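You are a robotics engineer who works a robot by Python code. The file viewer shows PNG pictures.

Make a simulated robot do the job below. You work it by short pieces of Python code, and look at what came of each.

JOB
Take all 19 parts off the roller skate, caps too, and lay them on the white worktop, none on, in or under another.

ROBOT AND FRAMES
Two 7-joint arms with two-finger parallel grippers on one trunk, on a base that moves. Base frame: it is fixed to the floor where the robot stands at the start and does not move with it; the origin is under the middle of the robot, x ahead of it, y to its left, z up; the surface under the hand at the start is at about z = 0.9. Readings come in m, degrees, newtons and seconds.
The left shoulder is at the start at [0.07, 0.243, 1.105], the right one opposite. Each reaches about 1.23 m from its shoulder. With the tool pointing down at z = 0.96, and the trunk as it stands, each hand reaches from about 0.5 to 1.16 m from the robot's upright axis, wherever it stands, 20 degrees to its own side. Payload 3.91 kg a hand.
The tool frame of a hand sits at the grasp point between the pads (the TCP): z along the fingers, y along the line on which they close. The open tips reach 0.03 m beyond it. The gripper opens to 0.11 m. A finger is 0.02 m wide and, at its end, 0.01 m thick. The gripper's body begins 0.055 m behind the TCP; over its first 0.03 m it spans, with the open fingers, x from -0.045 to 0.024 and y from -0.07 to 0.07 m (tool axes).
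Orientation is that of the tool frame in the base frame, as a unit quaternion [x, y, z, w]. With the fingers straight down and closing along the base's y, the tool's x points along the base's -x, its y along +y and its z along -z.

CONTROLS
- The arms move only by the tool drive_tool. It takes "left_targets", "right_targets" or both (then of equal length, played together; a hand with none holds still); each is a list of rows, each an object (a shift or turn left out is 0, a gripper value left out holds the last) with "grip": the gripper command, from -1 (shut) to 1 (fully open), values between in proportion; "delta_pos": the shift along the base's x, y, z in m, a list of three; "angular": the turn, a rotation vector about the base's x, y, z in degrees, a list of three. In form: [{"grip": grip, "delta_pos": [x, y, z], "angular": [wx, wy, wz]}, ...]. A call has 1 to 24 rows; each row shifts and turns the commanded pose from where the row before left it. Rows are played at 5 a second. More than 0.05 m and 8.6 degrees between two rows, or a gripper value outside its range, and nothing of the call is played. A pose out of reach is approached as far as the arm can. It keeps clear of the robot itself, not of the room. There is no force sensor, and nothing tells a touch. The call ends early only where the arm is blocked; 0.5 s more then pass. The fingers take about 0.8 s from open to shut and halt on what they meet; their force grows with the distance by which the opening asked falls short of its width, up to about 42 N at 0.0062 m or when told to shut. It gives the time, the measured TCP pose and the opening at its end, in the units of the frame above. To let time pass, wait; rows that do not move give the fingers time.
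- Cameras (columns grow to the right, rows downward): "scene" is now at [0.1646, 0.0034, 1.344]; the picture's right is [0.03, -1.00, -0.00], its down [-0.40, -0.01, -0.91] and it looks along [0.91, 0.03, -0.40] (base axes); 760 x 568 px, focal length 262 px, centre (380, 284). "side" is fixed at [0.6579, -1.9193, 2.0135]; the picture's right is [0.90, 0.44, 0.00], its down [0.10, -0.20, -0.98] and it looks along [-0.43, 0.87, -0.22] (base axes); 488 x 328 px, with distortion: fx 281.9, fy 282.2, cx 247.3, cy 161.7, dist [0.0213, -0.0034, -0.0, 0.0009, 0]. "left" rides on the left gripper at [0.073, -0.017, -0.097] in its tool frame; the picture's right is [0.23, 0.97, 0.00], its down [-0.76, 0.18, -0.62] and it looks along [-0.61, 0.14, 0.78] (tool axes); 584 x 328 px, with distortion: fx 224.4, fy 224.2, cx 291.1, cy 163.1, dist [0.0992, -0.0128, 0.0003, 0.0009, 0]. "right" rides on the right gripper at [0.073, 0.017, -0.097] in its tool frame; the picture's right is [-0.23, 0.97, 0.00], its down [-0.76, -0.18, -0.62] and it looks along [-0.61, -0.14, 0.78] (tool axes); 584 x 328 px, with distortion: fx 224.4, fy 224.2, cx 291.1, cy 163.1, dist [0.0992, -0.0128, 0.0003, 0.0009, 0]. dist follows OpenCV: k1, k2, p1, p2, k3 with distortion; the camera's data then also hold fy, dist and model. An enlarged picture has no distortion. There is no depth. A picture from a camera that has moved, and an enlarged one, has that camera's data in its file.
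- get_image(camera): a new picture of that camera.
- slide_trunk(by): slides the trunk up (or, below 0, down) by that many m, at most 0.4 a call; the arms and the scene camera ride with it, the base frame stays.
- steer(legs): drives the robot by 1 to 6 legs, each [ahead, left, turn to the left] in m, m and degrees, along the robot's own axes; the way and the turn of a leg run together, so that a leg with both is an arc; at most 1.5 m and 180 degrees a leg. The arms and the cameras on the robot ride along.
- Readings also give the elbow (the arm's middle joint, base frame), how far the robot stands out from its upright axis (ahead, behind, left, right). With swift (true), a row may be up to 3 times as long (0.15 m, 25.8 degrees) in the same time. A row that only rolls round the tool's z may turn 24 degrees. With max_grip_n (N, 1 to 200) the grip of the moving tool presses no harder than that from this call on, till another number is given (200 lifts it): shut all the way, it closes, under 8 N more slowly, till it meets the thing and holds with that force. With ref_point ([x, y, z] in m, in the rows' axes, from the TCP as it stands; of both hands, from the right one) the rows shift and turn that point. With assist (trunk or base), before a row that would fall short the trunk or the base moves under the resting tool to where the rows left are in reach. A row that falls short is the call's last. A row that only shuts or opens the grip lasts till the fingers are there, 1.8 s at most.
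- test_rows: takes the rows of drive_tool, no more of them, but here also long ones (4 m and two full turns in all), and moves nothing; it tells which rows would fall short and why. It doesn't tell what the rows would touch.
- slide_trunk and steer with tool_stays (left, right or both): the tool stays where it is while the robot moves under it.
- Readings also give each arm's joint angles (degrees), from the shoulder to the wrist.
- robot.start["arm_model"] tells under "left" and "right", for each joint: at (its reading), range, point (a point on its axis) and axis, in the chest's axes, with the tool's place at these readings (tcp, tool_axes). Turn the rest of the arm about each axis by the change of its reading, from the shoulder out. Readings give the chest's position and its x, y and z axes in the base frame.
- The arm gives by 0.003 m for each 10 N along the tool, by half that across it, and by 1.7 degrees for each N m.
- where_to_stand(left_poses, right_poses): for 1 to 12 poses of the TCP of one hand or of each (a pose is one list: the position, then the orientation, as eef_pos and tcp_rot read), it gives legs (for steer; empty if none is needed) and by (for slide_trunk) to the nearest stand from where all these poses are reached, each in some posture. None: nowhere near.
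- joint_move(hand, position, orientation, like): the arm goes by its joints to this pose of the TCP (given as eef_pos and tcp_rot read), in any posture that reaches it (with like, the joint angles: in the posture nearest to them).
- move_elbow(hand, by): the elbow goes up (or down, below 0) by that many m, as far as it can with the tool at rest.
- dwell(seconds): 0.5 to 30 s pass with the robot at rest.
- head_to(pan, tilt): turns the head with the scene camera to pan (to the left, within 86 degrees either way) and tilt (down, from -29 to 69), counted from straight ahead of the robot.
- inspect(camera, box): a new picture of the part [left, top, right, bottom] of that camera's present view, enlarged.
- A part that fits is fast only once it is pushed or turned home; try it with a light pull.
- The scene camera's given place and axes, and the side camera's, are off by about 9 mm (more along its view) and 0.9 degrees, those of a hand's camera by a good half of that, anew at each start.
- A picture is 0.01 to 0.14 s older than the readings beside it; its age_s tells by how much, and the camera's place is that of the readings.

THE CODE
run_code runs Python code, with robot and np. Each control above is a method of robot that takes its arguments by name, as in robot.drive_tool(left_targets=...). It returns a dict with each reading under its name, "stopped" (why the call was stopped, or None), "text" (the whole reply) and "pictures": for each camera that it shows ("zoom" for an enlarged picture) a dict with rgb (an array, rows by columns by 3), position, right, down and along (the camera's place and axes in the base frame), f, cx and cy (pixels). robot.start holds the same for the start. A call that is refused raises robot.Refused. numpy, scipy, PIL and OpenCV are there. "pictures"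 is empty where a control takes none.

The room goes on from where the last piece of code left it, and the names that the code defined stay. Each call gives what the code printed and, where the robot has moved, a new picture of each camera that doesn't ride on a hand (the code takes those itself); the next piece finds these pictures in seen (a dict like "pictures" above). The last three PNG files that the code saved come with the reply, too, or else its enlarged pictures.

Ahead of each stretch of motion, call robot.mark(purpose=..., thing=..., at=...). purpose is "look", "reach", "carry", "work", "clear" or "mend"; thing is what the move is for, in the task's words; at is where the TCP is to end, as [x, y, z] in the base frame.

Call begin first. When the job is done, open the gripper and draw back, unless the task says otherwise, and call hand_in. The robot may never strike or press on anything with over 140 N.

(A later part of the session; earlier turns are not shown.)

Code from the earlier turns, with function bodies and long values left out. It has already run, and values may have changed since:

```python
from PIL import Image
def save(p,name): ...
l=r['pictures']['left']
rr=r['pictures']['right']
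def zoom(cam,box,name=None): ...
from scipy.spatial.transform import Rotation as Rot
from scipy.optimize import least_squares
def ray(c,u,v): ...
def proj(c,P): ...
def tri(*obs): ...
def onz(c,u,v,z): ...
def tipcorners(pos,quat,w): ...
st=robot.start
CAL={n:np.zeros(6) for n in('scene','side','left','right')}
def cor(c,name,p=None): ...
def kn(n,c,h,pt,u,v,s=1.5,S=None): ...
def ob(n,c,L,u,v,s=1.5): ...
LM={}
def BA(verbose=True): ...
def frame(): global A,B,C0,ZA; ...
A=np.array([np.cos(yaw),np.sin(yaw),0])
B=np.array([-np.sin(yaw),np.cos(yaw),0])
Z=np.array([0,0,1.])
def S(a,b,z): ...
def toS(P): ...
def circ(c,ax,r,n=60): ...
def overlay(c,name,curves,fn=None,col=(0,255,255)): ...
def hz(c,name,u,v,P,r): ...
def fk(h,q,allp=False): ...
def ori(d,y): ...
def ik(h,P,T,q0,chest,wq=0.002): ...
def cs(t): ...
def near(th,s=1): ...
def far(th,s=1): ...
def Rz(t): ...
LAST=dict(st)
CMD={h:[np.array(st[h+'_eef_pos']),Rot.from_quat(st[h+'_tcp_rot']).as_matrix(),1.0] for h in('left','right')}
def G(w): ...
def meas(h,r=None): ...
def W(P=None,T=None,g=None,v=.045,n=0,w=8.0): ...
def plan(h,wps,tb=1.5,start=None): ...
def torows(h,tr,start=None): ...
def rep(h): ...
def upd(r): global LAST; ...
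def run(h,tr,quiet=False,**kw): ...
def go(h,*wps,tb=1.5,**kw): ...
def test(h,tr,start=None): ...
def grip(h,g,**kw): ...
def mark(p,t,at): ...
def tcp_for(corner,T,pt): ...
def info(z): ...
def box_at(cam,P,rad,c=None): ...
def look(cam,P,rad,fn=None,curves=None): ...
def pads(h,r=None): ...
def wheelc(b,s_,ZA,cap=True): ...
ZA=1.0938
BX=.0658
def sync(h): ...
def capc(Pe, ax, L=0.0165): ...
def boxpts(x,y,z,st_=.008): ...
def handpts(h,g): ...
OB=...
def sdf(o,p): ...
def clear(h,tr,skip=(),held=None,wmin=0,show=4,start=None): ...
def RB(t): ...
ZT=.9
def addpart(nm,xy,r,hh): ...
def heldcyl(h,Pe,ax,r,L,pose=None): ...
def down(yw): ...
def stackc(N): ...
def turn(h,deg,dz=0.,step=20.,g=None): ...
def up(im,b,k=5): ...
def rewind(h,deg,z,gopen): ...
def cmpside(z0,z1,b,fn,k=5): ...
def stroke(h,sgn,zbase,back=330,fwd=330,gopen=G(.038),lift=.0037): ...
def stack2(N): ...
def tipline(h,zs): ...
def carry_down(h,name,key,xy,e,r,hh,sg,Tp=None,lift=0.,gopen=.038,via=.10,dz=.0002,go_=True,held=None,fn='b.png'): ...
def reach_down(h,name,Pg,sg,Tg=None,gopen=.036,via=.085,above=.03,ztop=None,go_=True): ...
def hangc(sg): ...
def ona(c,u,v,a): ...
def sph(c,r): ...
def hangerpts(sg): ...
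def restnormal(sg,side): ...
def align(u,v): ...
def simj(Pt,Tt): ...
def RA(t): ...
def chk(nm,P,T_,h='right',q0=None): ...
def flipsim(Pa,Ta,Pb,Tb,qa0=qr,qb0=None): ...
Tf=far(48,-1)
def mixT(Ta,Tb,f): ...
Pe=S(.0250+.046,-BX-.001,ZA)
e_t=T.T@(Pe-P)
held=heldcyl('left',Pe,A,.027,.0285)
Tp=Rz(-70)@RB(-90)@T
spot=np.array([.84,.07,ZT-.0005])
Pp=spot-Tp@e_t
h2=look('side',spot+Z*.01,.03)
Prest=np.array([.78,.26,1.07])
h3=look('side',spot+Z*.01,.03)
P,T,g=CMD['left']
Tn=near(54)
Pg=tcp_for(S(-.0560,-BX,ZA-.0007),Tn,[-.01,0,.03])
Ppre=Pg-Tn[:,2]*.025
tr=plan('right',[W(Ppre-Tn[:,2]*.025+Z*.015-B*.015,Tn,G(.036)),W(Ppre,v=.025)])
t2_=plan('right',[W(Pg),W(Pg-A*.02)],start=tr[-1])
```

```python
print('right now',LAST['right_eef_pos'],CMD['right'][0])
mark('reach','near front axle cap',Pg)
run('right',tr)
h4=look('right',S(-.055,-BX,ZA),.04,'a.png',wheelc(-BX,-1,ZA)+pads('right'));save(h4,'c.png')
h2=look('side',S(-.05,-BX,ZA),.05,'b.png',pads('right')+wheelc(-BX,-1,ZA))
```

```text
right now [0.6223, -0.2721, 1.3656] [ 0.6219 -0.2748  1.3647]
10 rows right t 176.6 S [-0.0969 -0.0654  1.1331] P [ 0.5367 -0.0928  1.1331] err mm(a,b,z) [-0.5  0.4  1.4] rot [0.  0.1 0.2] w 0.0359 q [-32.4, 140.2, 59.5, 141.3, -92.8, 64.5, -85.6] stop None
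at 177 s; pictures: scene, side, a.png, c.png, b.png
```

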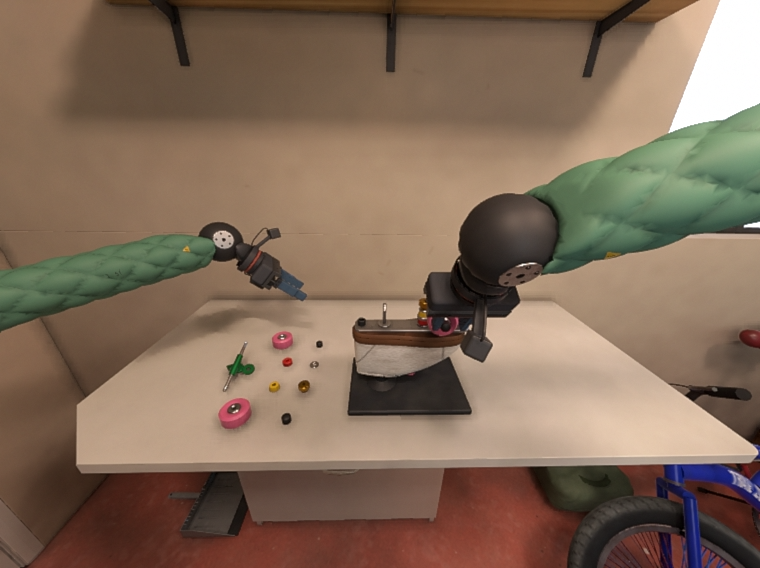

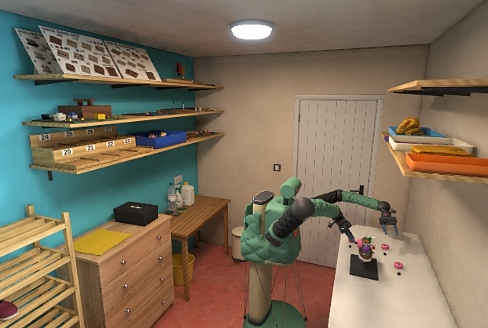

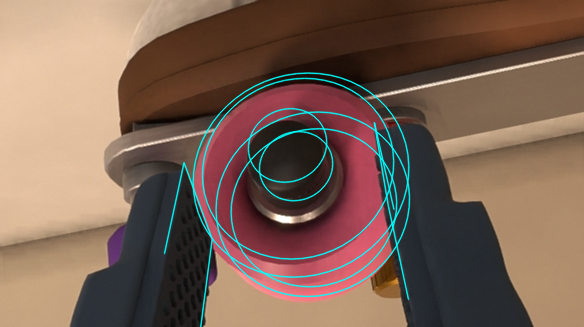

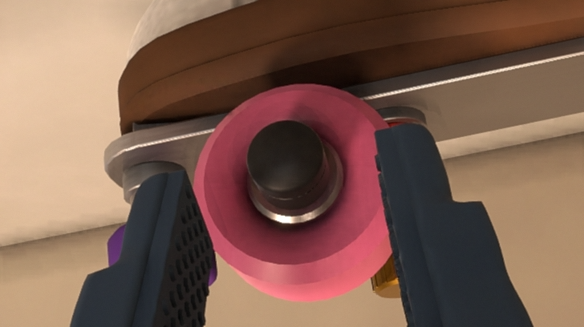

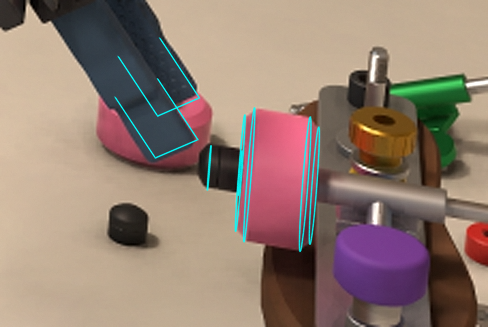

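```python
w2=LAST['right_gripper_width']/2
kn('right',h4,'right',[.01,-w2,.03],184,168,1.5,LAST);kn('right',h4,'right',[.01,w2,.03],376,130,1.5,LAST)
ob('right',h4,'capFN',286,158,4)
CAL0={k:v.copy() for k,v in CAL.items()};LM0={k:v.copy() for k,v in LM.items()}
D=BA(False);print(CAL['right'],CAL0['right'],[d for d in D if d[0]=='right'])
for k in('scene','side','left'): CAL[k]=CAL0[k]
go('right',W(Pg,g=G(.03),v=.012),tb=1)
grip('right',-1,max_grip_n=200)
assert .014<LAST['right_gripper_width']<.02
mark('work','near front axle cap',Pg-A*.018)
go('right',W(Pg-A*.005,v=.003),W(Pg-A*.018,v=.008),tb=1)
P,T,_=CMD['right'];corner=P+T@np.array([-.01,0,.03]);Pe=corner+A*.0026;Pe[2]=ZA
h2=look('side',S(-.07,-BX,ZA+.005),.03,'b.png',capc(Pe,-A,.015)+pads('right'))
h5=look('right',S(-.075,-BX,ZA),.025,'c.png',capc(Pe,-A,.015)+pads('right'))
```

```text
e [-0.0007  0.0012 -0.0007] cost 25.115792402204075
[-0.0006 -0.006   0.0051 -0.0063  0.0002  0.002 ] [-0.0004 -0.0051  0.0054 -0.004  -0.0004  0.001 ] [('right', 'nutF', array([-0.4, -0.2])), ('right', 'toe', array([3. , 2.3])), ('right', 'capFF', array([-1.2,  2.1])), ('right', 'T3', array([0.1, 0. ])), ('right', 'capFN', array([-0.7, -5.4])), ('right', 'kn', array([0.9, 1.2])), ('right', 'kn', array([-0.7,  1.9])), ('right', 'kn', array([-0.7,  1. ])), ('right', 'kn', array([1.5, 2.4])), ('right', 'kn', array([-0.1, -0.5])), ('right', 'kn', array([-0.5, -2.8]))]
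4 rows right t 178.7 S [-0.0825 -0.0653  1.1133] P [ 0.5511 -0.0917  1.1133] err mm(a,b,z) [-0.8  0.5  1.8] rot [-0.1 -0.   0.1] w 0.0302 q [-35.8, 140.6, 59.4, 140.8, -96.5, 65.0, -84.3] stop None
right t 179.5 S [-0.083  -0.0661  1.1131] P [ 0.5506 -0.0925  1.1131] err mm(a,b,z) [-1.3 -0.3  1.6] rot [-0.4 -0.   0.1] w 0.0168 q [-35.8, 140.8, 59.3, 140.8, -96.4, 65.2, -84.4] stop None
5 rows right t 180.7 S [-0.101  -0.0665  1.1127] P [ 0.5327 -0.0942  1.1127] err mm(a,b,z) [-1.3 -0.7  1.2] rot [-0.3 -0.   0.3] w 0.0168 q [-35.1, 140.2, 60.1, 142.7, -95.9, 65.7, -83.1] stop None
at 181 s; pictures: scene, side, b.png, c.png
```

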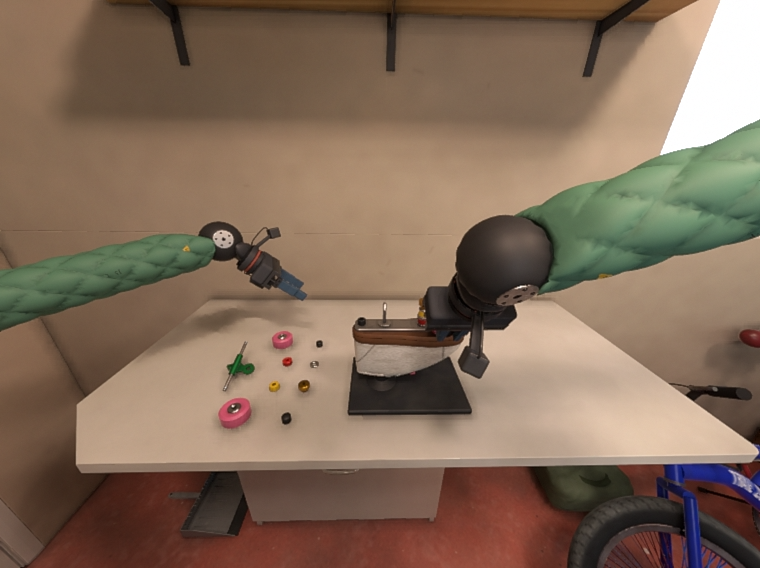

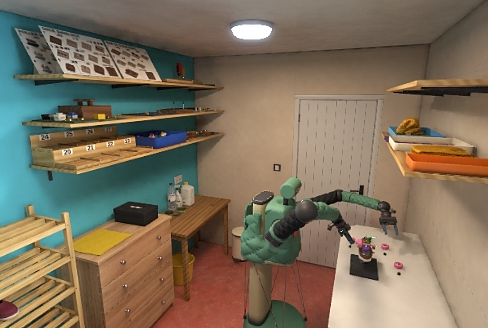

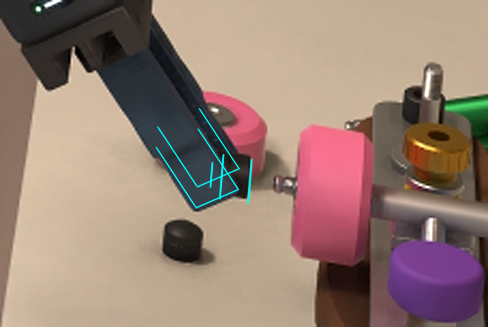

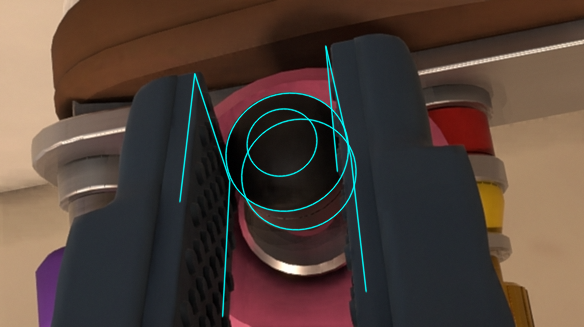

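```python
del OB['capFN']
CMD['right'][0]=CMD['right'][0]-A*.0009+Z*.0013
P,T,_=CMD['right'];Pe=Pe+A*.0002+Z*.0007;e_t=T.T@(Pe-P);e_t[1]=0;held=heldcyl('right',Pe,-A,.009,.015)
Tp=RB(90)@T;spot=np.array([.53,-.28,ZT-.0005]);Pp=spot-Tp@e_t
tr=plan('right',[W(P-B*.10-A*.004,RB(22)@T),W(Pp+Z*.035,Tp),W(Pp,v=.012)])
clear('right',tr,held=held,wmin=.018,show=7)
t=robot.test_rows(right_targets=torows('right',tr))['text'];print(t)
if t=='every row is in reach':
    mark('carry','near front axle cap',Pp)
    run('right',tr)
    bx=box_at('right',spot+Z*.007,.025);ha=zoom('right',bx);save(ha,'a.png')
    h2=look('scene',spot+Z*.01,.035,'b.png');h2s=look('side',spot+Z*.01,.03,'c.png')
```

```text
clear: [(('table', 'held'), np.float64(-0.5), 15), (('table', 'fing'), np.float64(3.2), 15), (('axleF', 'held'), np.float64(11.9), 0), (('plate', 'body'), np.float64(15.0), 8), (('toe', 'body'), np.float64(15.3), 7), (('axleF', 'fing'), np.float64(15.6), 0), (('wheelFN', 'held'), np.float64(17.4), 0)]
every row is in reach
16 rows right t 184.2 S [-0.0995 -0.2518  0.9287] P [ 0.5475 -0.2789  0.9287] err mm(a,b,z) [-0.8 -0.2 -0.2] rot [ 0.1 -0.1 -0.2] w 0.0168 q [-58.1, 134.2, 41.8, 114.7, -38.3, 97.2, -136.3] stop None
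at 184 s; pictures: scene, side, a.png, b.png, c.png
```

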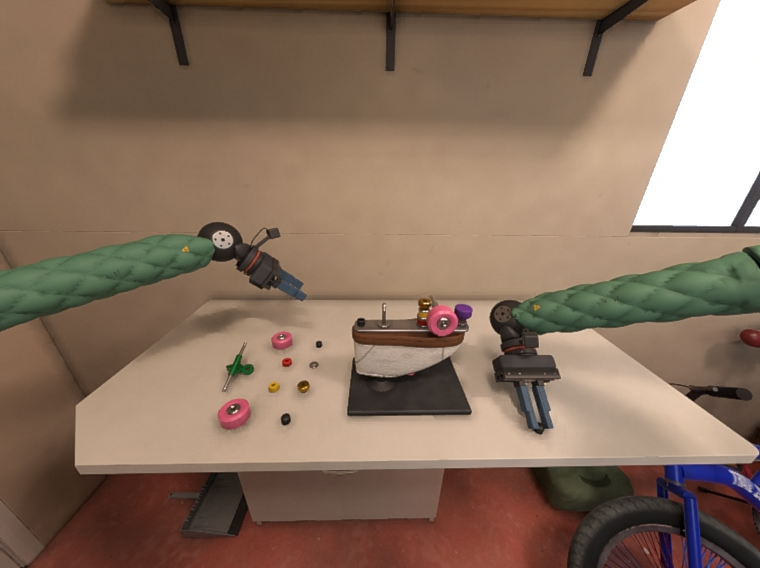

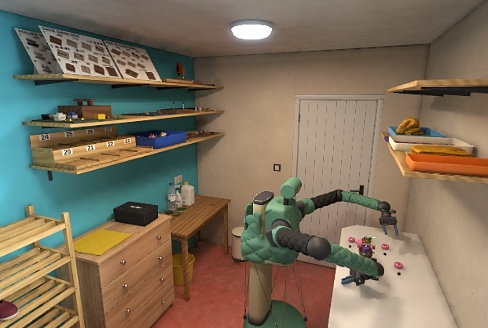

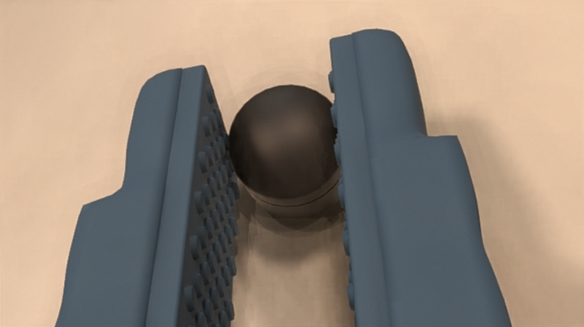

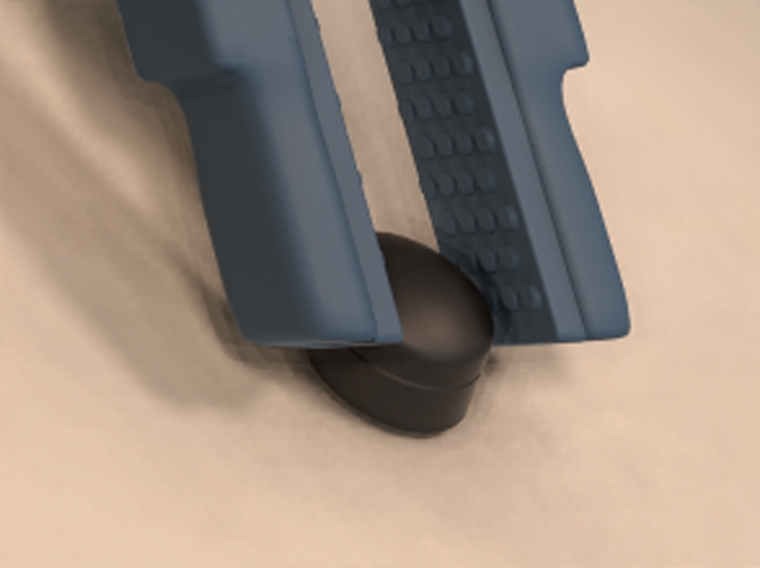

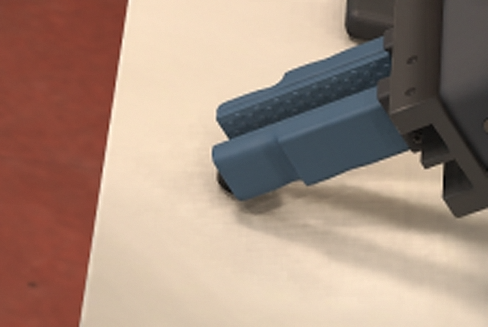

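```python
mark('clear','near front axle cap',Pp+Z*.05)
grip('right',G(.034))
h3=look('scene',spot+Z*.01,.035);Image.fromarray(np.hstack([h2['rgb'][:,200:650],h3['rgb'][:,200:650]])).save('c.png')
addpart('capFN',spot,.009,.016)
P,T,g=CMD['right']
Pg=tcp_for(S(-.0288,-BX-.0003,ZA-.001),Tn,[-.01,0,.03])
tr=plan('right',[W(P+Z*.04+A*.005,v=.03),W(Pg-Tn[:,2]*.05-B*.095,RB(22)@Tn,G(.07)),W(Pg-Tn[:,2]*.045,Tn),W(Pg,v=.018)])
clear('right',tr,show=6)
t=robot.test_rows(right_targets=torows('right',tr+plan('right',[W(Pg-A*.045)],start=tr[-1])))['text'];print(t)
assert t=='every row is in reach'
mark('reach','near front wheel',Pg)
run('right',tr)
h4=look('right',S(-.04,-BX,ZA),.05,'a.png',wheelc(-BX,-1,ZA,False)+pads('right'))
h2=look('side',S(-.04,-BX,ZA),.05,'b.png',pads('right'))
```

```text
right t 184.8 S [-0.0993 -0.2521  0.9287] P [ 0.5477 -0.2792  0.9287] err mm(a,b,z) [-0.6 -0.5 -0.2] rot [ 0.1 -0.1 -0.2] w 0.0337 q [-58.2, 134.3, 41.8, 114.6, -38.3, 97.3, -136.3] stop None
clear: [(('wheelFN', 'fing'), np.float64(7.7), 16), (('t_capFN', 'fing'), np.float64(8.0), 0), (('table', 'fing'), np.float64(8.2), 0), (('toe', 'body'), np.float64(11.4), 5), (('toe', 'fing'), np.float64(12.2), 16), (('plate', 'body'), np.float64(13.5), 5)]
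every row is in reach
17 rows right t 188.7 S [-0.0557 -0.0655  1.1106] P [ 0.5778 -0.09    1.1106] err mm(a,b,z) [-1.2  0.6 -0.6] rot [-0.2 -0.  -0.1] w 0.0698 q [-38.3, 140.7, 59.5, 138.0, -97.8, 65.3, -86.1] stop None
at 189 s; pictures: scene, side, c.png, a.png, b.png
```

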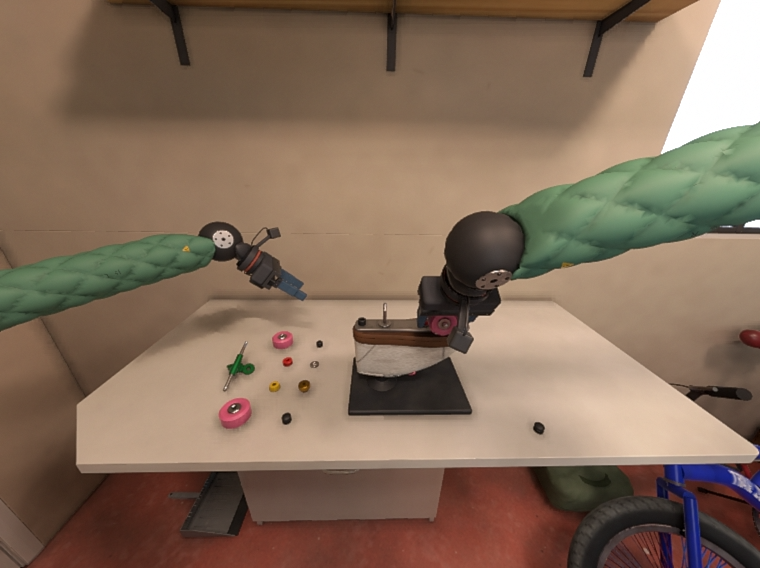

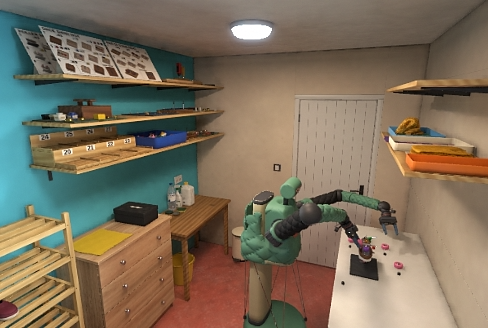

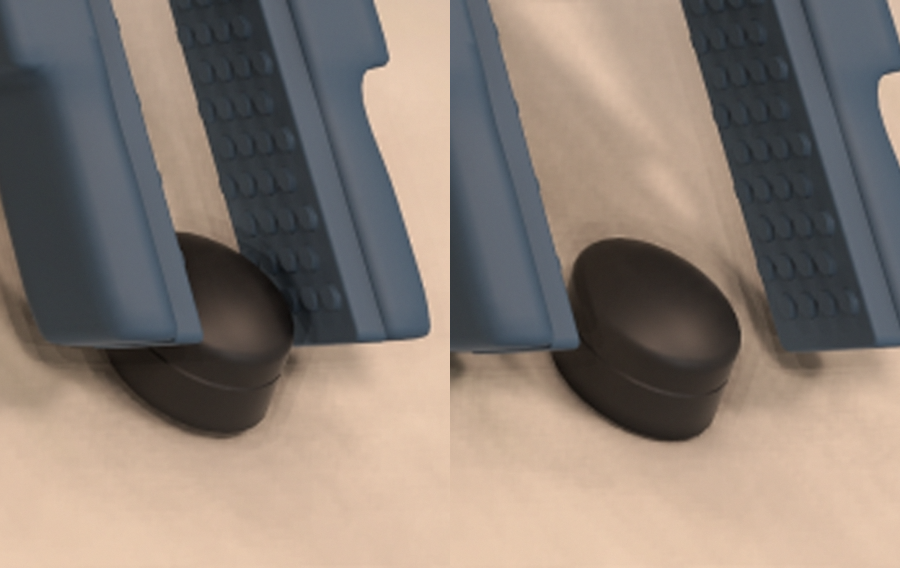

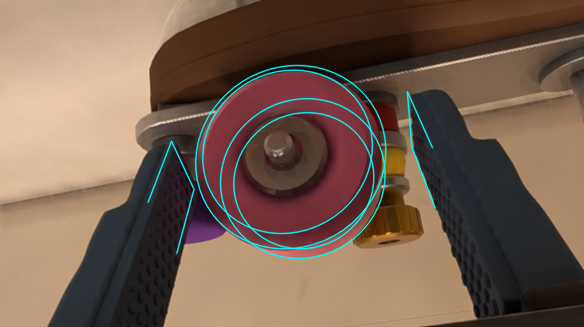

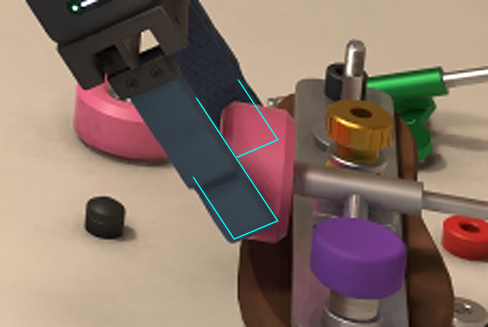

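```python
grip('right',-1)
assert .050<LAST['right_gripper_width']<.056
mark('work','near front wheel',Pg-A*.045)
go('right',W(Pg-A*.005,v=.005),W(Pg-A*.045,v=.014),tb=1)
h2=look('side',S(-.07,-BX,ZA),.05,'b.png',[c-A*.045 for c in wheelc(-BX,-1,ZA,False)]+pads('right'))
del OB['wheelFN']
P,T,_=CMD['right'];Pe=S(-.0250-.045,-BX,ZA);e_t=T.T@(Pe-P);held=heldcyl('right',Pe,-A,.027,.0285)
Tp=RB(90)@T;spot=np.array([.55,-.38,ZT-.0005]);Pp=spot-Tp@e_t
tr=plan('right',[W(P-B*.12-A*.004,RB(22)@T),W(Pp+Z*.035,Tp),W(Pp,v=.012)])
clear('right',tr,held=held,wmin=.054,show=8);test('right',tr)
```

```text
right t 189.6 S [-0.0541 -0.0652  1.1103] P [ 0.5794 -0.0896  1.1103] err mm(a,b,z) [ 0.4  0.9 -0.9] rot [0.2 0.1 0.1] w 0.0528 q [-38.3, 140.6, 59.5, 137.9, -97.6, 65.0, -86.3] stop None
5 rows right t 191.0 S [-0.1    -0.0657  1.1103] P [ 0.5337 -0.0933  1.1103] err mm(a,b,z) [-0.4  0.4 -0.9] rot [ 0.2  0.1 -0.2] w 0.0528 q [-36.0, 139.9, 60.7, 142.7, -96.2, 66.2, -82.7] stop None
clear: [(('table', 'held'), np.float64(-0.5), 15), (('table', 'fing'), np.float64(3.3), 15), (('axleF', 'held'), np.float64(11.5), 0), (('axleF', 'fing'), np.float64(17.2), 1), (('table', 'body'), np.float64(24.9), 15), (('boot', 'held'), np.float64(29.0), 0), (('hangerF', 'held'), np.float64(44.7), 0), (('plate', 'held'), np.float64(47.6), 0)]
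16 every row is in reach
at 191 s; pictures: scene, side, b.png
```

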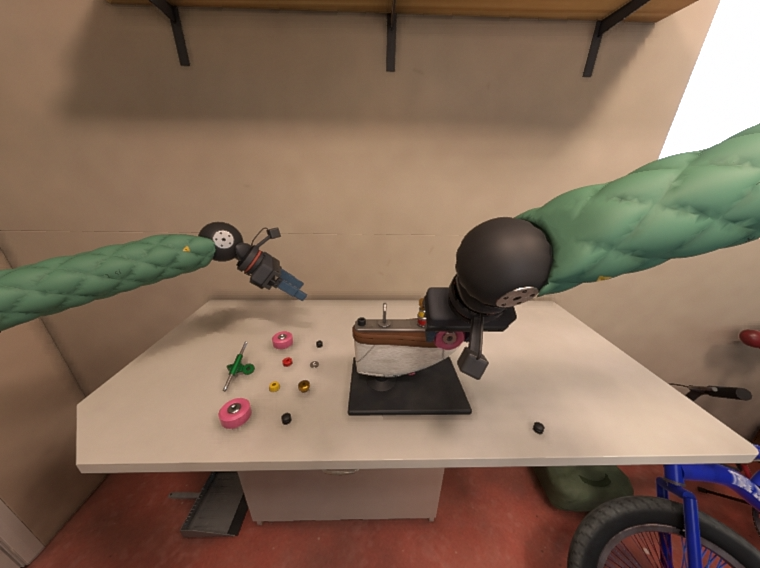

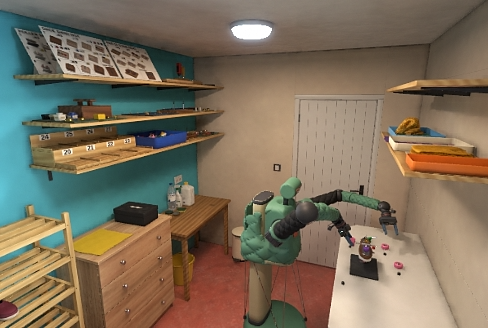

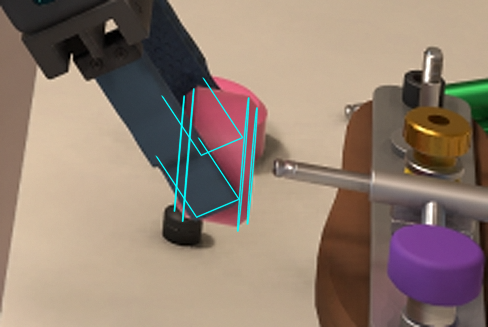

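```python
mark('carry','near front wheel',Pp)
run('right',tr)
h2=look('scene',spot+Z*.01,.05)
mark('clear','near front wheel',Pp+Z*.05)
grip('right',G(.068))
h3=look('scene',spot+Z*.01,.05);Image.fromarray(np.hstack([h2['rgb'][:,130:630],h3['rgb'][:,130:630]])).save('c.png')
addpart('wheelFN',spot,.027,.029)
TOE=S(0,-.1194,0)
sb=look('scene',TOE+Z*1.08+B*.015,.035,'a.png')
sd=look('side',TOE+Z*1.08,.03,'b.png')
```

```text
16 rows right t 194.6 S [-0.0864 -0.3541  0.93  ] P [ 0.5678 -0.38    0.93  ] err mm(a,b,z) [ 0.4 -1.   1. ] rot [-0.   0.1  0.2] w 0.0528 q [-51.4, 131.3, 31.1, 110.1, -42.1, 101.5, -147.1] stop None
right t 195.2 S [-0.0851 -0.3537  0.9272] P [ 0.5691 -0.3795  0.9272] err mm(a,b,z) [ 1.7 -0.6 -1.8] rot [-0.1  0.2  0.1] w 0.0677 q [-51.6, 131.4, 31.1, 110.1, -42.1, 101.5, -147.1] stop None
at 195 s; pictures: scene, side, c.png, a.png, b.png
```

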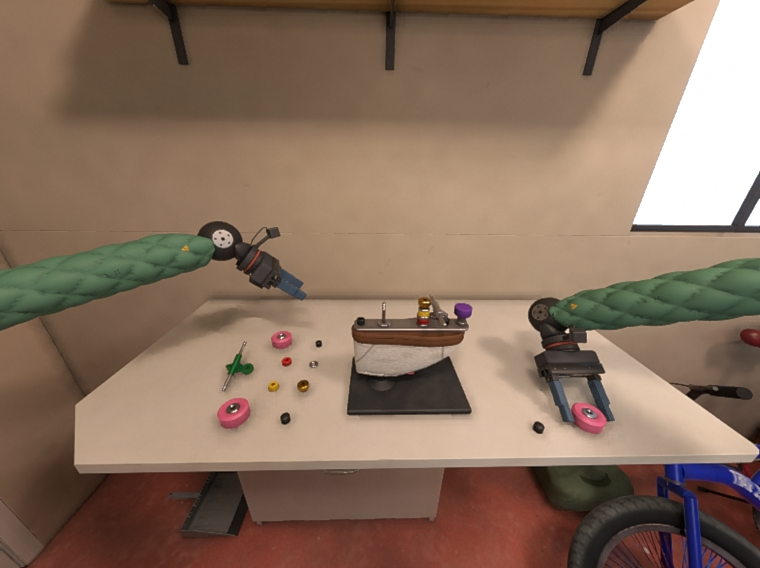

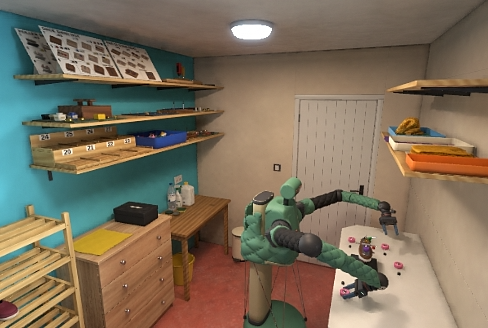

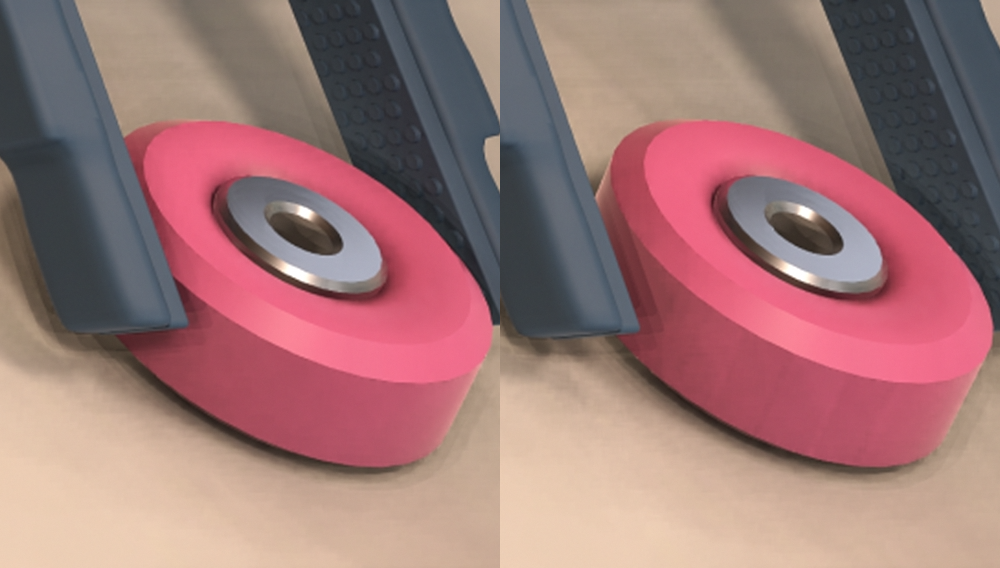

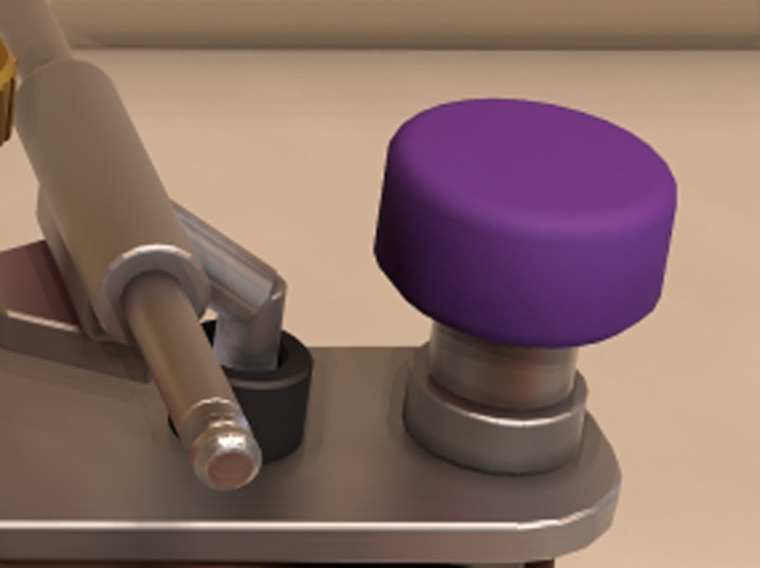

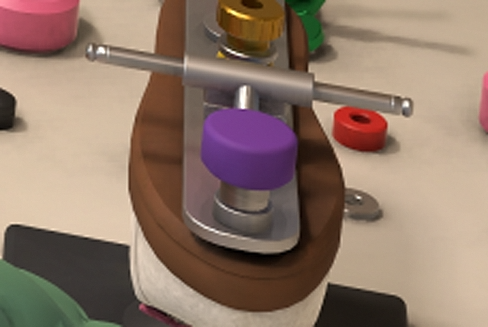

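```python
OB['knee']=('cyl',(0,-.083,1.074),2,.006,.011)
P,T,g=CMD['right']
Pg=TOE+Z*(1.0868+.03);Ppre=Pg+Z*.028;YW=-272
p1=P+Z*.045+A*.005;p2=S(-.03,-.30,1.08);p3=Ppre+Z*.012-B*.07
tr=plan('right',[W(p1,v=.03),W(p2,down(-60),w=15),W((p2+p3)/2+Z*.02,down(-150),w=21),W(p3,down(-235),w=21),W(Ppre+Z*.012,down(YW),G(.048),w=18,v=.035),W(Ppre,v=.012)])
clear('right',tr,show=6)
rows=torows('right',tr);print(len(rows),[round(np.linalg.norm(r['angular']),1) for r in rows])
print(robot.test_rows(right_targets=rows[:24])['text'])
print(robot.test_rows(right_targets=[dict(delta_pos=list(map(float,p2-P)),angular=list(map(float,np.degrees(Rot.from_matrix(down(0)@T.T).as_rotvec())))),dict(delta_pos=list(map(float,Pg-p2)),angular=[0,0,YW/2]),dict(angular=[0,0,YW/2]),dict(angular=[0,0,165.]),dict(angular=[0,0,165.])])['text'])
```

```text
clear: [(('t_wheelFN', 'fing'), np.float64(6.7), 0), (('table', 'fing'), np.float64(8.4), 0), (('toe', 'fing'), np.float64(17.0), 19), (('table', 'body'), np.float64(30.0), 0), (('hangerF', 'fing'), np.float64(40.6), 19), (('knee', 'fing'), np.float64(41.5), 19)]
20 [np.float64(0.0), np.float64(1.2), np.float64(9.3), np.float64(14.7), np.float64(14.7), np.float64(14.7), np.float64(14.7), np.float64(15.8), np.float64(20.0), np.float64(20.6), np.float64(20.6), np.float64(20.6), np.float64(20.6), np.float64(20.6), np.float64(20.6), np.float64(20.2), np.float64(18.5), np.float64(15.9), np.float64(5.9), np.float64(0.0)]
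every row is in reach
every row is in reach
at 195 s; pictures: scene, side
```

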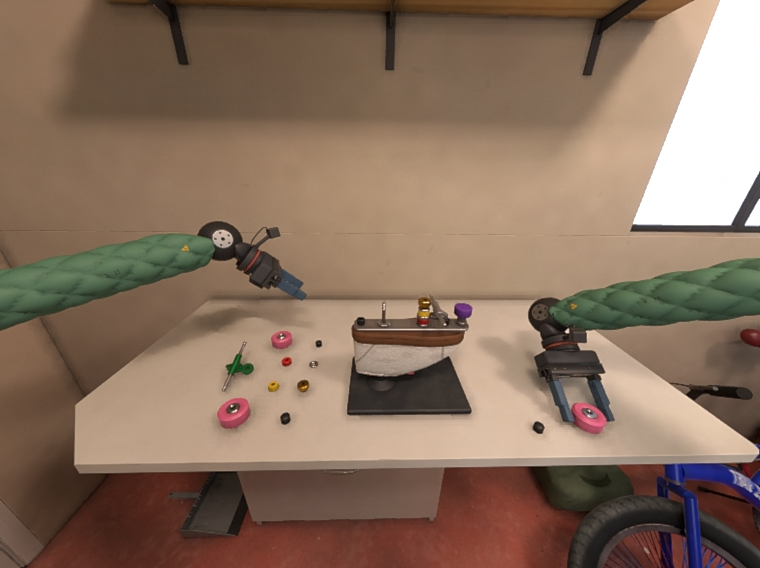

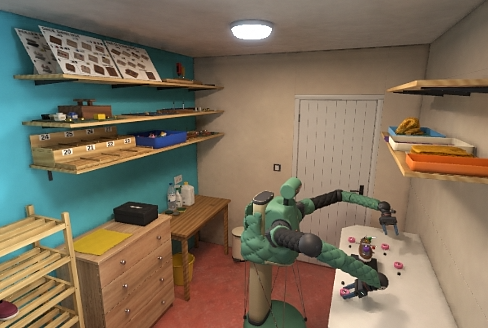

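```python
p1=P+Z*.06+A*.005
tr=plan('right',[W(p1,v=.028),W(p2,down(-60),w=15),W((p2+p3)/2+Z*.02,down(-150),w=21),W(p3,down(-235),w=21),W(Ppre+Z*.012,down(YW),G(.048),w=18,v=.035),W(Ppre,v=.012)])
mark('reach','toe stop',Pg)
run('right',tr,swift=True)
def toec(N,dz=0): return [circ(N+Z*(z+dz),Z,r) for z,r in[(1.098,.0158),(1.096,.0177),(1.0835,.0177)]]
h4=look('right',TOE+Z*1.09,.035,'a.png',toec(TOE)+pads('right'));save(h4,'b.png')
h2=look('scene',TOE+Z*1.10+B*.015,.05,'c.png')
```

```text
21 rows right t 200.1 S [ 0.0014 -0.119   1.1463] P [ 0.6386 -0.1393  1.1463] err mm(a,b,z) [1.4 0.4 1.5] rot [0.2 0.3 0.2] w 0.0478 q [-36.7, 142.5, 52.5, 116.2, -53.1, 74.6, 147.4] stop None
at 200 s; pictures: scene, side, a.png, b.png, c.png
```

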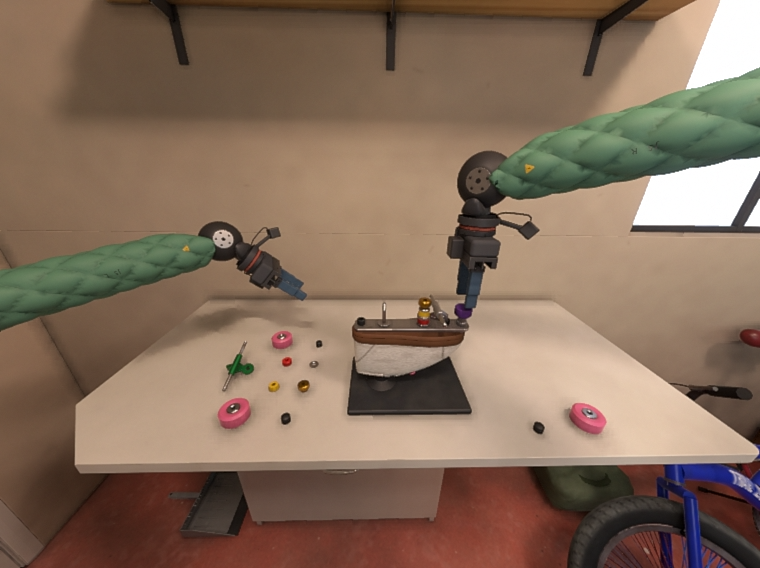

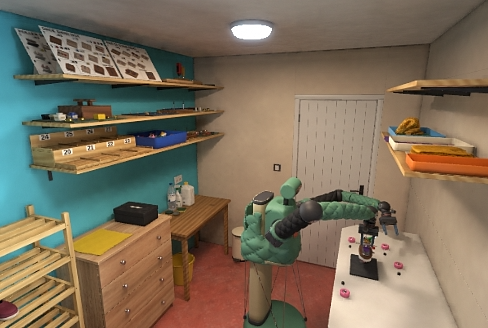

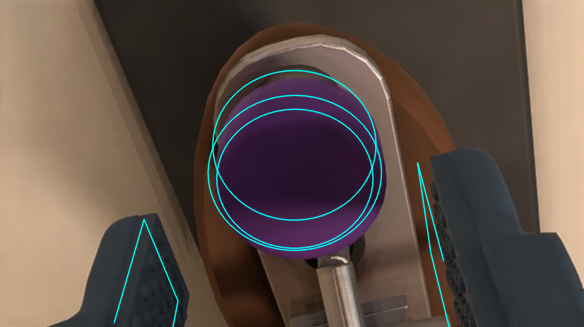

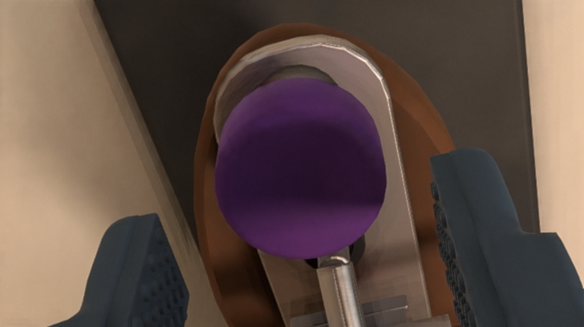

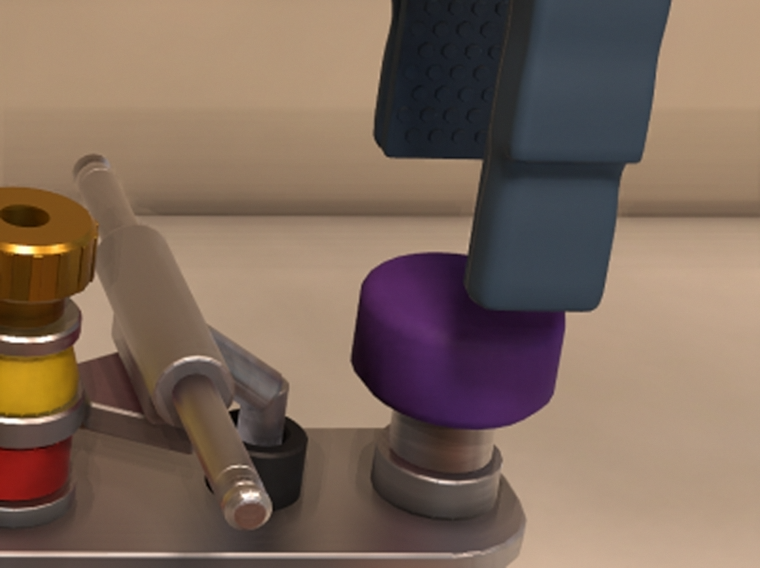

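```python
MOUNT={}
for h,c in(('left',l),('right',rr)):
    P,T=meas(h,st);Rc=np.c_[c['right'],c['down'],c['along']];MOUNT[h]=(T.T@(c['position']-P),T.T@Rc);print(MOUNT[h][0])
def atcmd(c,h,pose=None):
    P,T,_=pose or CMD[h];d=dict(c);d['position']=P+T@MOUNT[h][0];d['right'],d['down'],d['along']=(T@MOUNT[h][1]).T;return d
def padsc(h):
    P,T,_=CMD[h];w=LAST[h+'_gripper_width']/2+.001
    return [np.array([P+T@np.array([x,s_*w,z]) for x,z in[(-.0094,0),(-.0094,.0294),(.0094,.0294),(.0094,0)]]) for s_ in(1,-1)]
def lookh(h,P,rad,fn=None,curves=None):
    z=atcmd(look(h,P,rad),h)
    if fn: overlay(z,h,(curves or [])+padsc(h),fn)
    return z
hc=atcmd(h4,'right');overlay(hc,'right',toec(TOE)+padsc('right'),'a.png')
def sil(c,h,curves):
    p=np.vstack([proj(cor(c,h),cv) for cv in curves]);return np.r_[p.min(0),p.max(0)]
def fitxy(c,h,fun,N,bb):
    Sx=least_squares(lambda d:sil(c,h,fun(N+A*d[0]+B*d[1]))-bb,[0,0],x_scale=.001,diff_step=None,jac='3-point');return Sx.x*1000,Sx.fun
print(fitxy(hc,'right',toec,TOE,[216,77,386,259]))
```

```text
[ 0.0739 -0.0179 -0.0982]
[ 0.074   0.0163 -0.0985]
(array([0.1326, 0.8072]), array([-1.4161,  1.5969,  1.4167, -1.7687]))
at 200 s; pictures: a.png
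```

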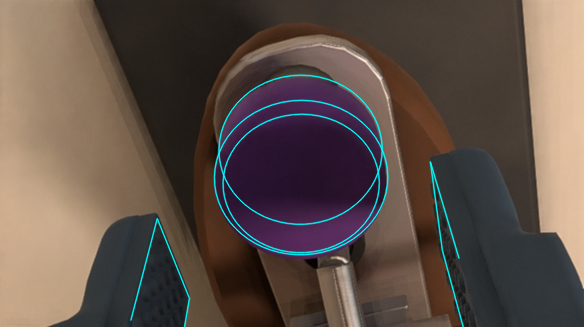

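```python
TOE2=TOE+B*.0006;Pg=TOE2+Z*(1.0868+.03)
go('right',W(Pg,g=G(.045),v=.012),tb=1)
grip('right',-1)
tb_=box_at('side',TOE+Z*1.08,.03);s0=zoom('side',tb_)
mark('work','toe stop',Pg+Z*.01)
go('right',W(Pg+Z*.003,v=.002),tb=.5)
s1=zoom('side',tb_);cmpside(s0,s1,[170,80,330,250],'a.png',3)
hc=lookh('right',TOE+Z*1.09,.03,'b.png',toec(TOE2))
```

```text
4 rows right t 201.3 S [ 0.0008 -0.1188  1.1171] P [ 0.638  -0.1391  1.1171] err mm(a,b,z) [0.8 0.  0.3] rot [0.1 0.1 0.2] w 0.0456 q [-38.2, 142.6, 51.5, 117.7, -55.3, 72.2, 148.6] stop None
right t 202.2 S [ 0.0003 -0.1197  1.1177] P [ 0.6376 -0.14    1.1177] err mm(a,b,z) [ 0.3 -0.9  0.9] rot [-0.   0.2  0.2] w 0.0326 q [-38.2, 142.7, 51.4, 117.5, -55.1, 72.4, 148.5] stop None
2 rows right t 202.8 S [ 0.0002 -0.1197  1.1178] P [ 0.6375 -0.14    1.1178] err mm(a,b,z) [ 0.2 -0.9 -2. ] rot [-0.1  0.1  0.2] w 0.0326 q [-38.0, 142.7, 51.4, 117.6, -55.1, 72.3, 148.6] stop None
at 203 s; pictures: scene, side, a.png, b.png
```

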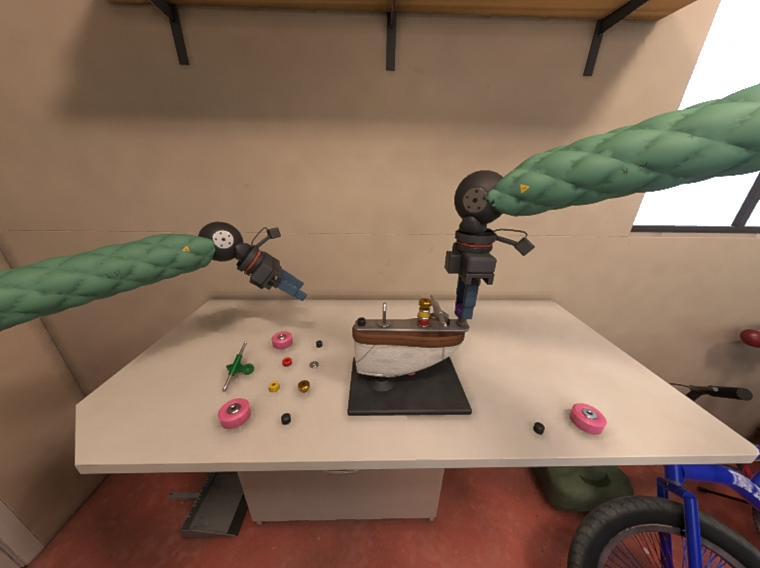

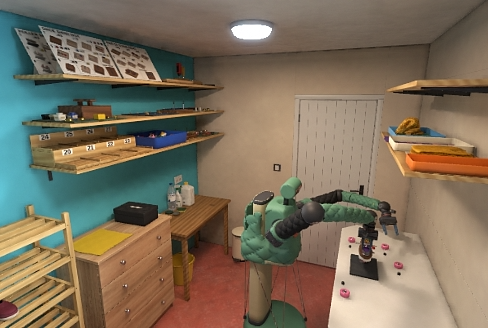

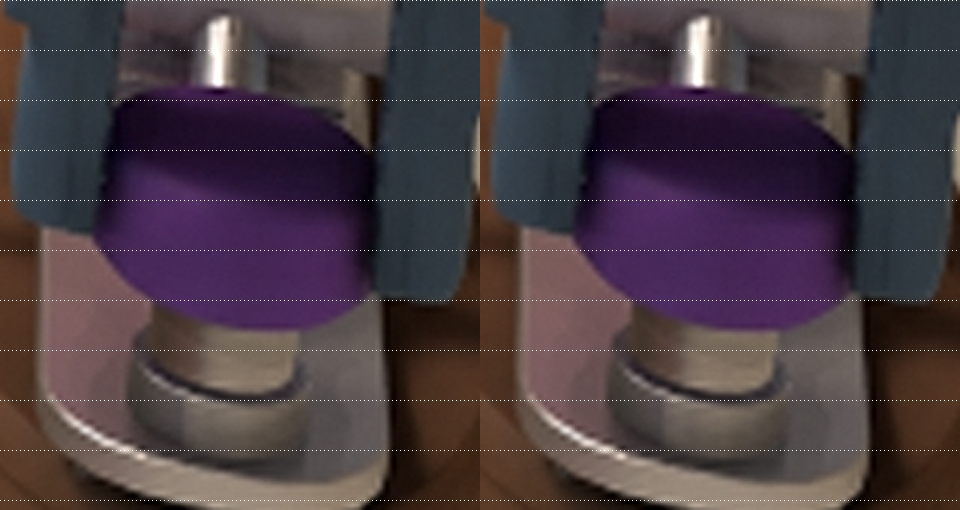

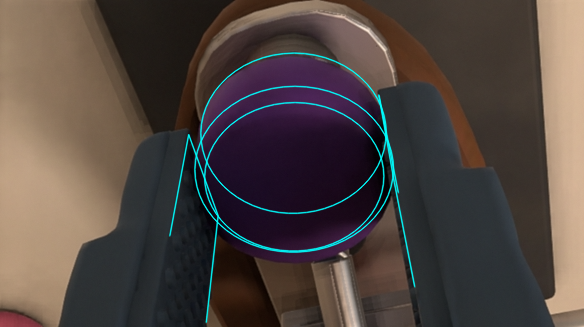

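```python
tr=turn('right',315,.0008,22.);t=robot.test_rows(right_targets=torows('right',tr))['text'];print(t);assert t=='every row is in reach'
run('right',tr)
s1=zoom('side',tb_);cmpside(s0,s1,[170,80,330,250],'a.png',3)
sb=look('scene',TOE+Z*1.08+B*.015,.035,'b.png')
```

```text
every row is in reach
16 rows right t 206.5 S [ 0.0004 -0.1184  1.1182] P [ 0.6376 -0.1387  1.1182] err mm(a,b,z) [ 0.4  0.4 -2.4] rot [ 0.2 -0.2  0.3] w 0.0326 q [-54.9, 135.6, 72.7, 117.8, -65.0, 85.6, -158.6] stop None
at 206 s; pictures: scene, side, a.png, b.png
```

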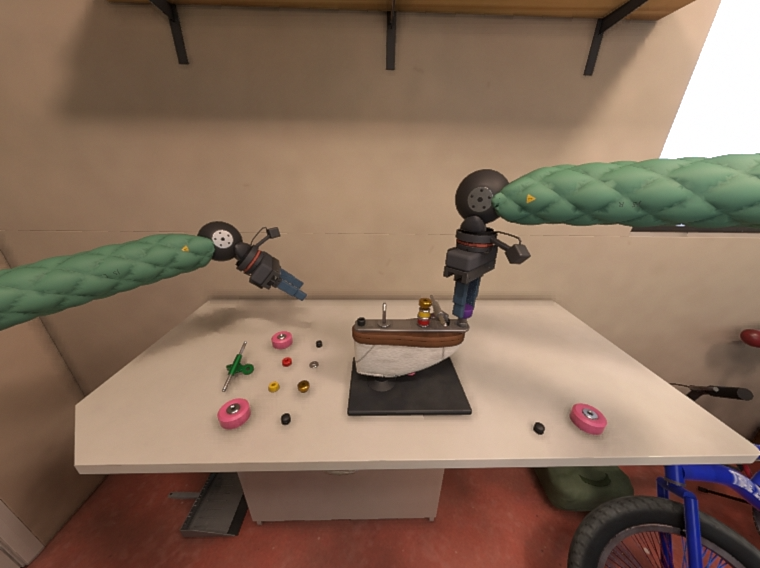

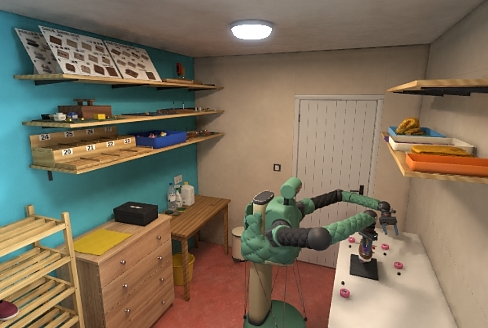

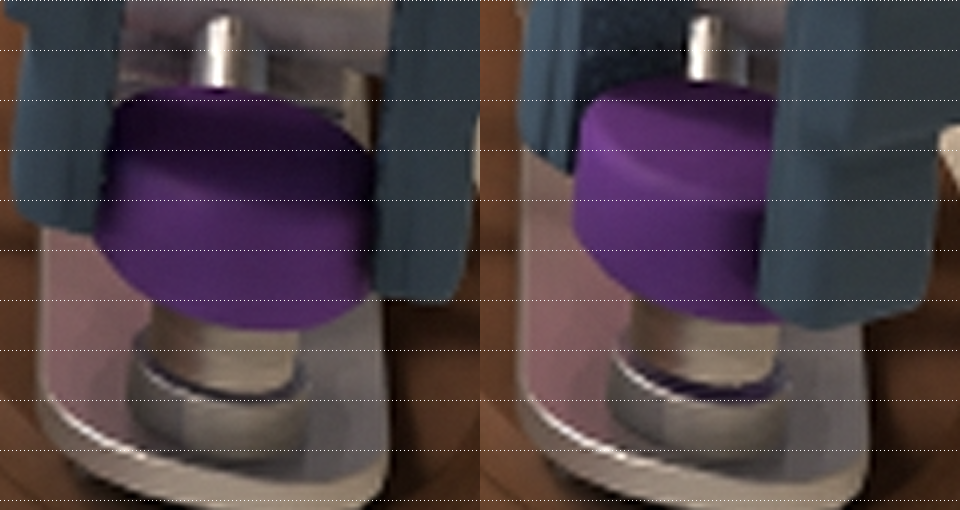

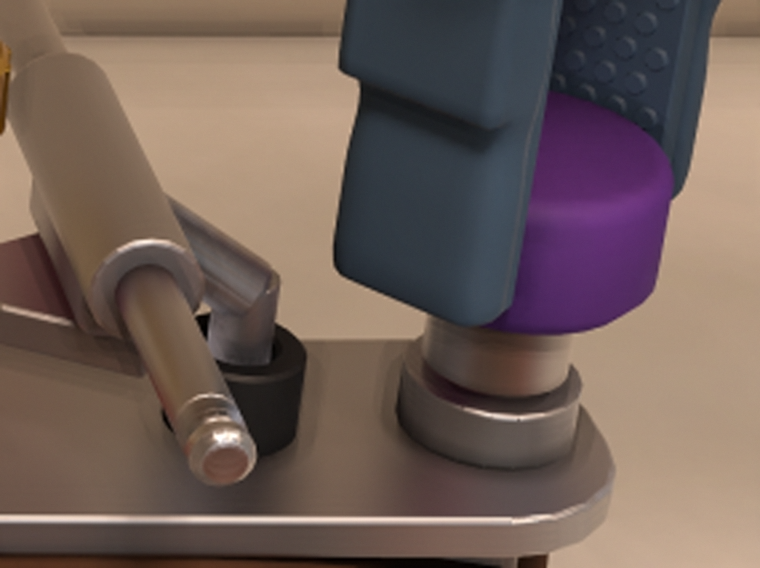

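```python
print(robot.test_rows(right_targets=torows('right',turn('right',-330,0,22.)))['text'])
stroke('right',1,Pg[2]+.001,gopen=G(.045))
s1=zoom('side',tb_);cmpside(s0,s1,[170,60,330,230],'a.png',3)
```

```text
every row is in reach
19 rows right t 210.9 S [ 0.0011 -0.1172  1.1195] P [ 0.6382 -0.1375  1.1195] err mm(a,b,z) [1.1 1.6 1.7] rot [-0.   0.   0.1] w 0.0448 q [-32.9, 146.4, 44.6, 117.6, -50.6, 67.6, 159.8] stop None
right t 211.8 S [ 0.0009 -0.1187  1.1175] P [ 0.6381 -0.139   1.1175] err mm(a,b,z) [ 0.9  0.1 -0.3] rot [-0.1  0.1 -0.2] w 0.0328 q [-32.8, 146.5, 44.5, 117.5, -50.5, 67.6, 159.8] stop None
16 rows right t 215.6 S [ 0.0008 -0.1192  1.1189] P [ 0.638  -0.1395  1.1189] err mm(a,b,z) [ 0.8 -0.4 -2.6] rot [ 0.2 -0.3  0.2] w 0.0328 q [-55.3, 135.6, 73.3, 117.7, -65.2, 86.0, -158.3] stop None
at 216 s; pictures: scene, side, a.png
```

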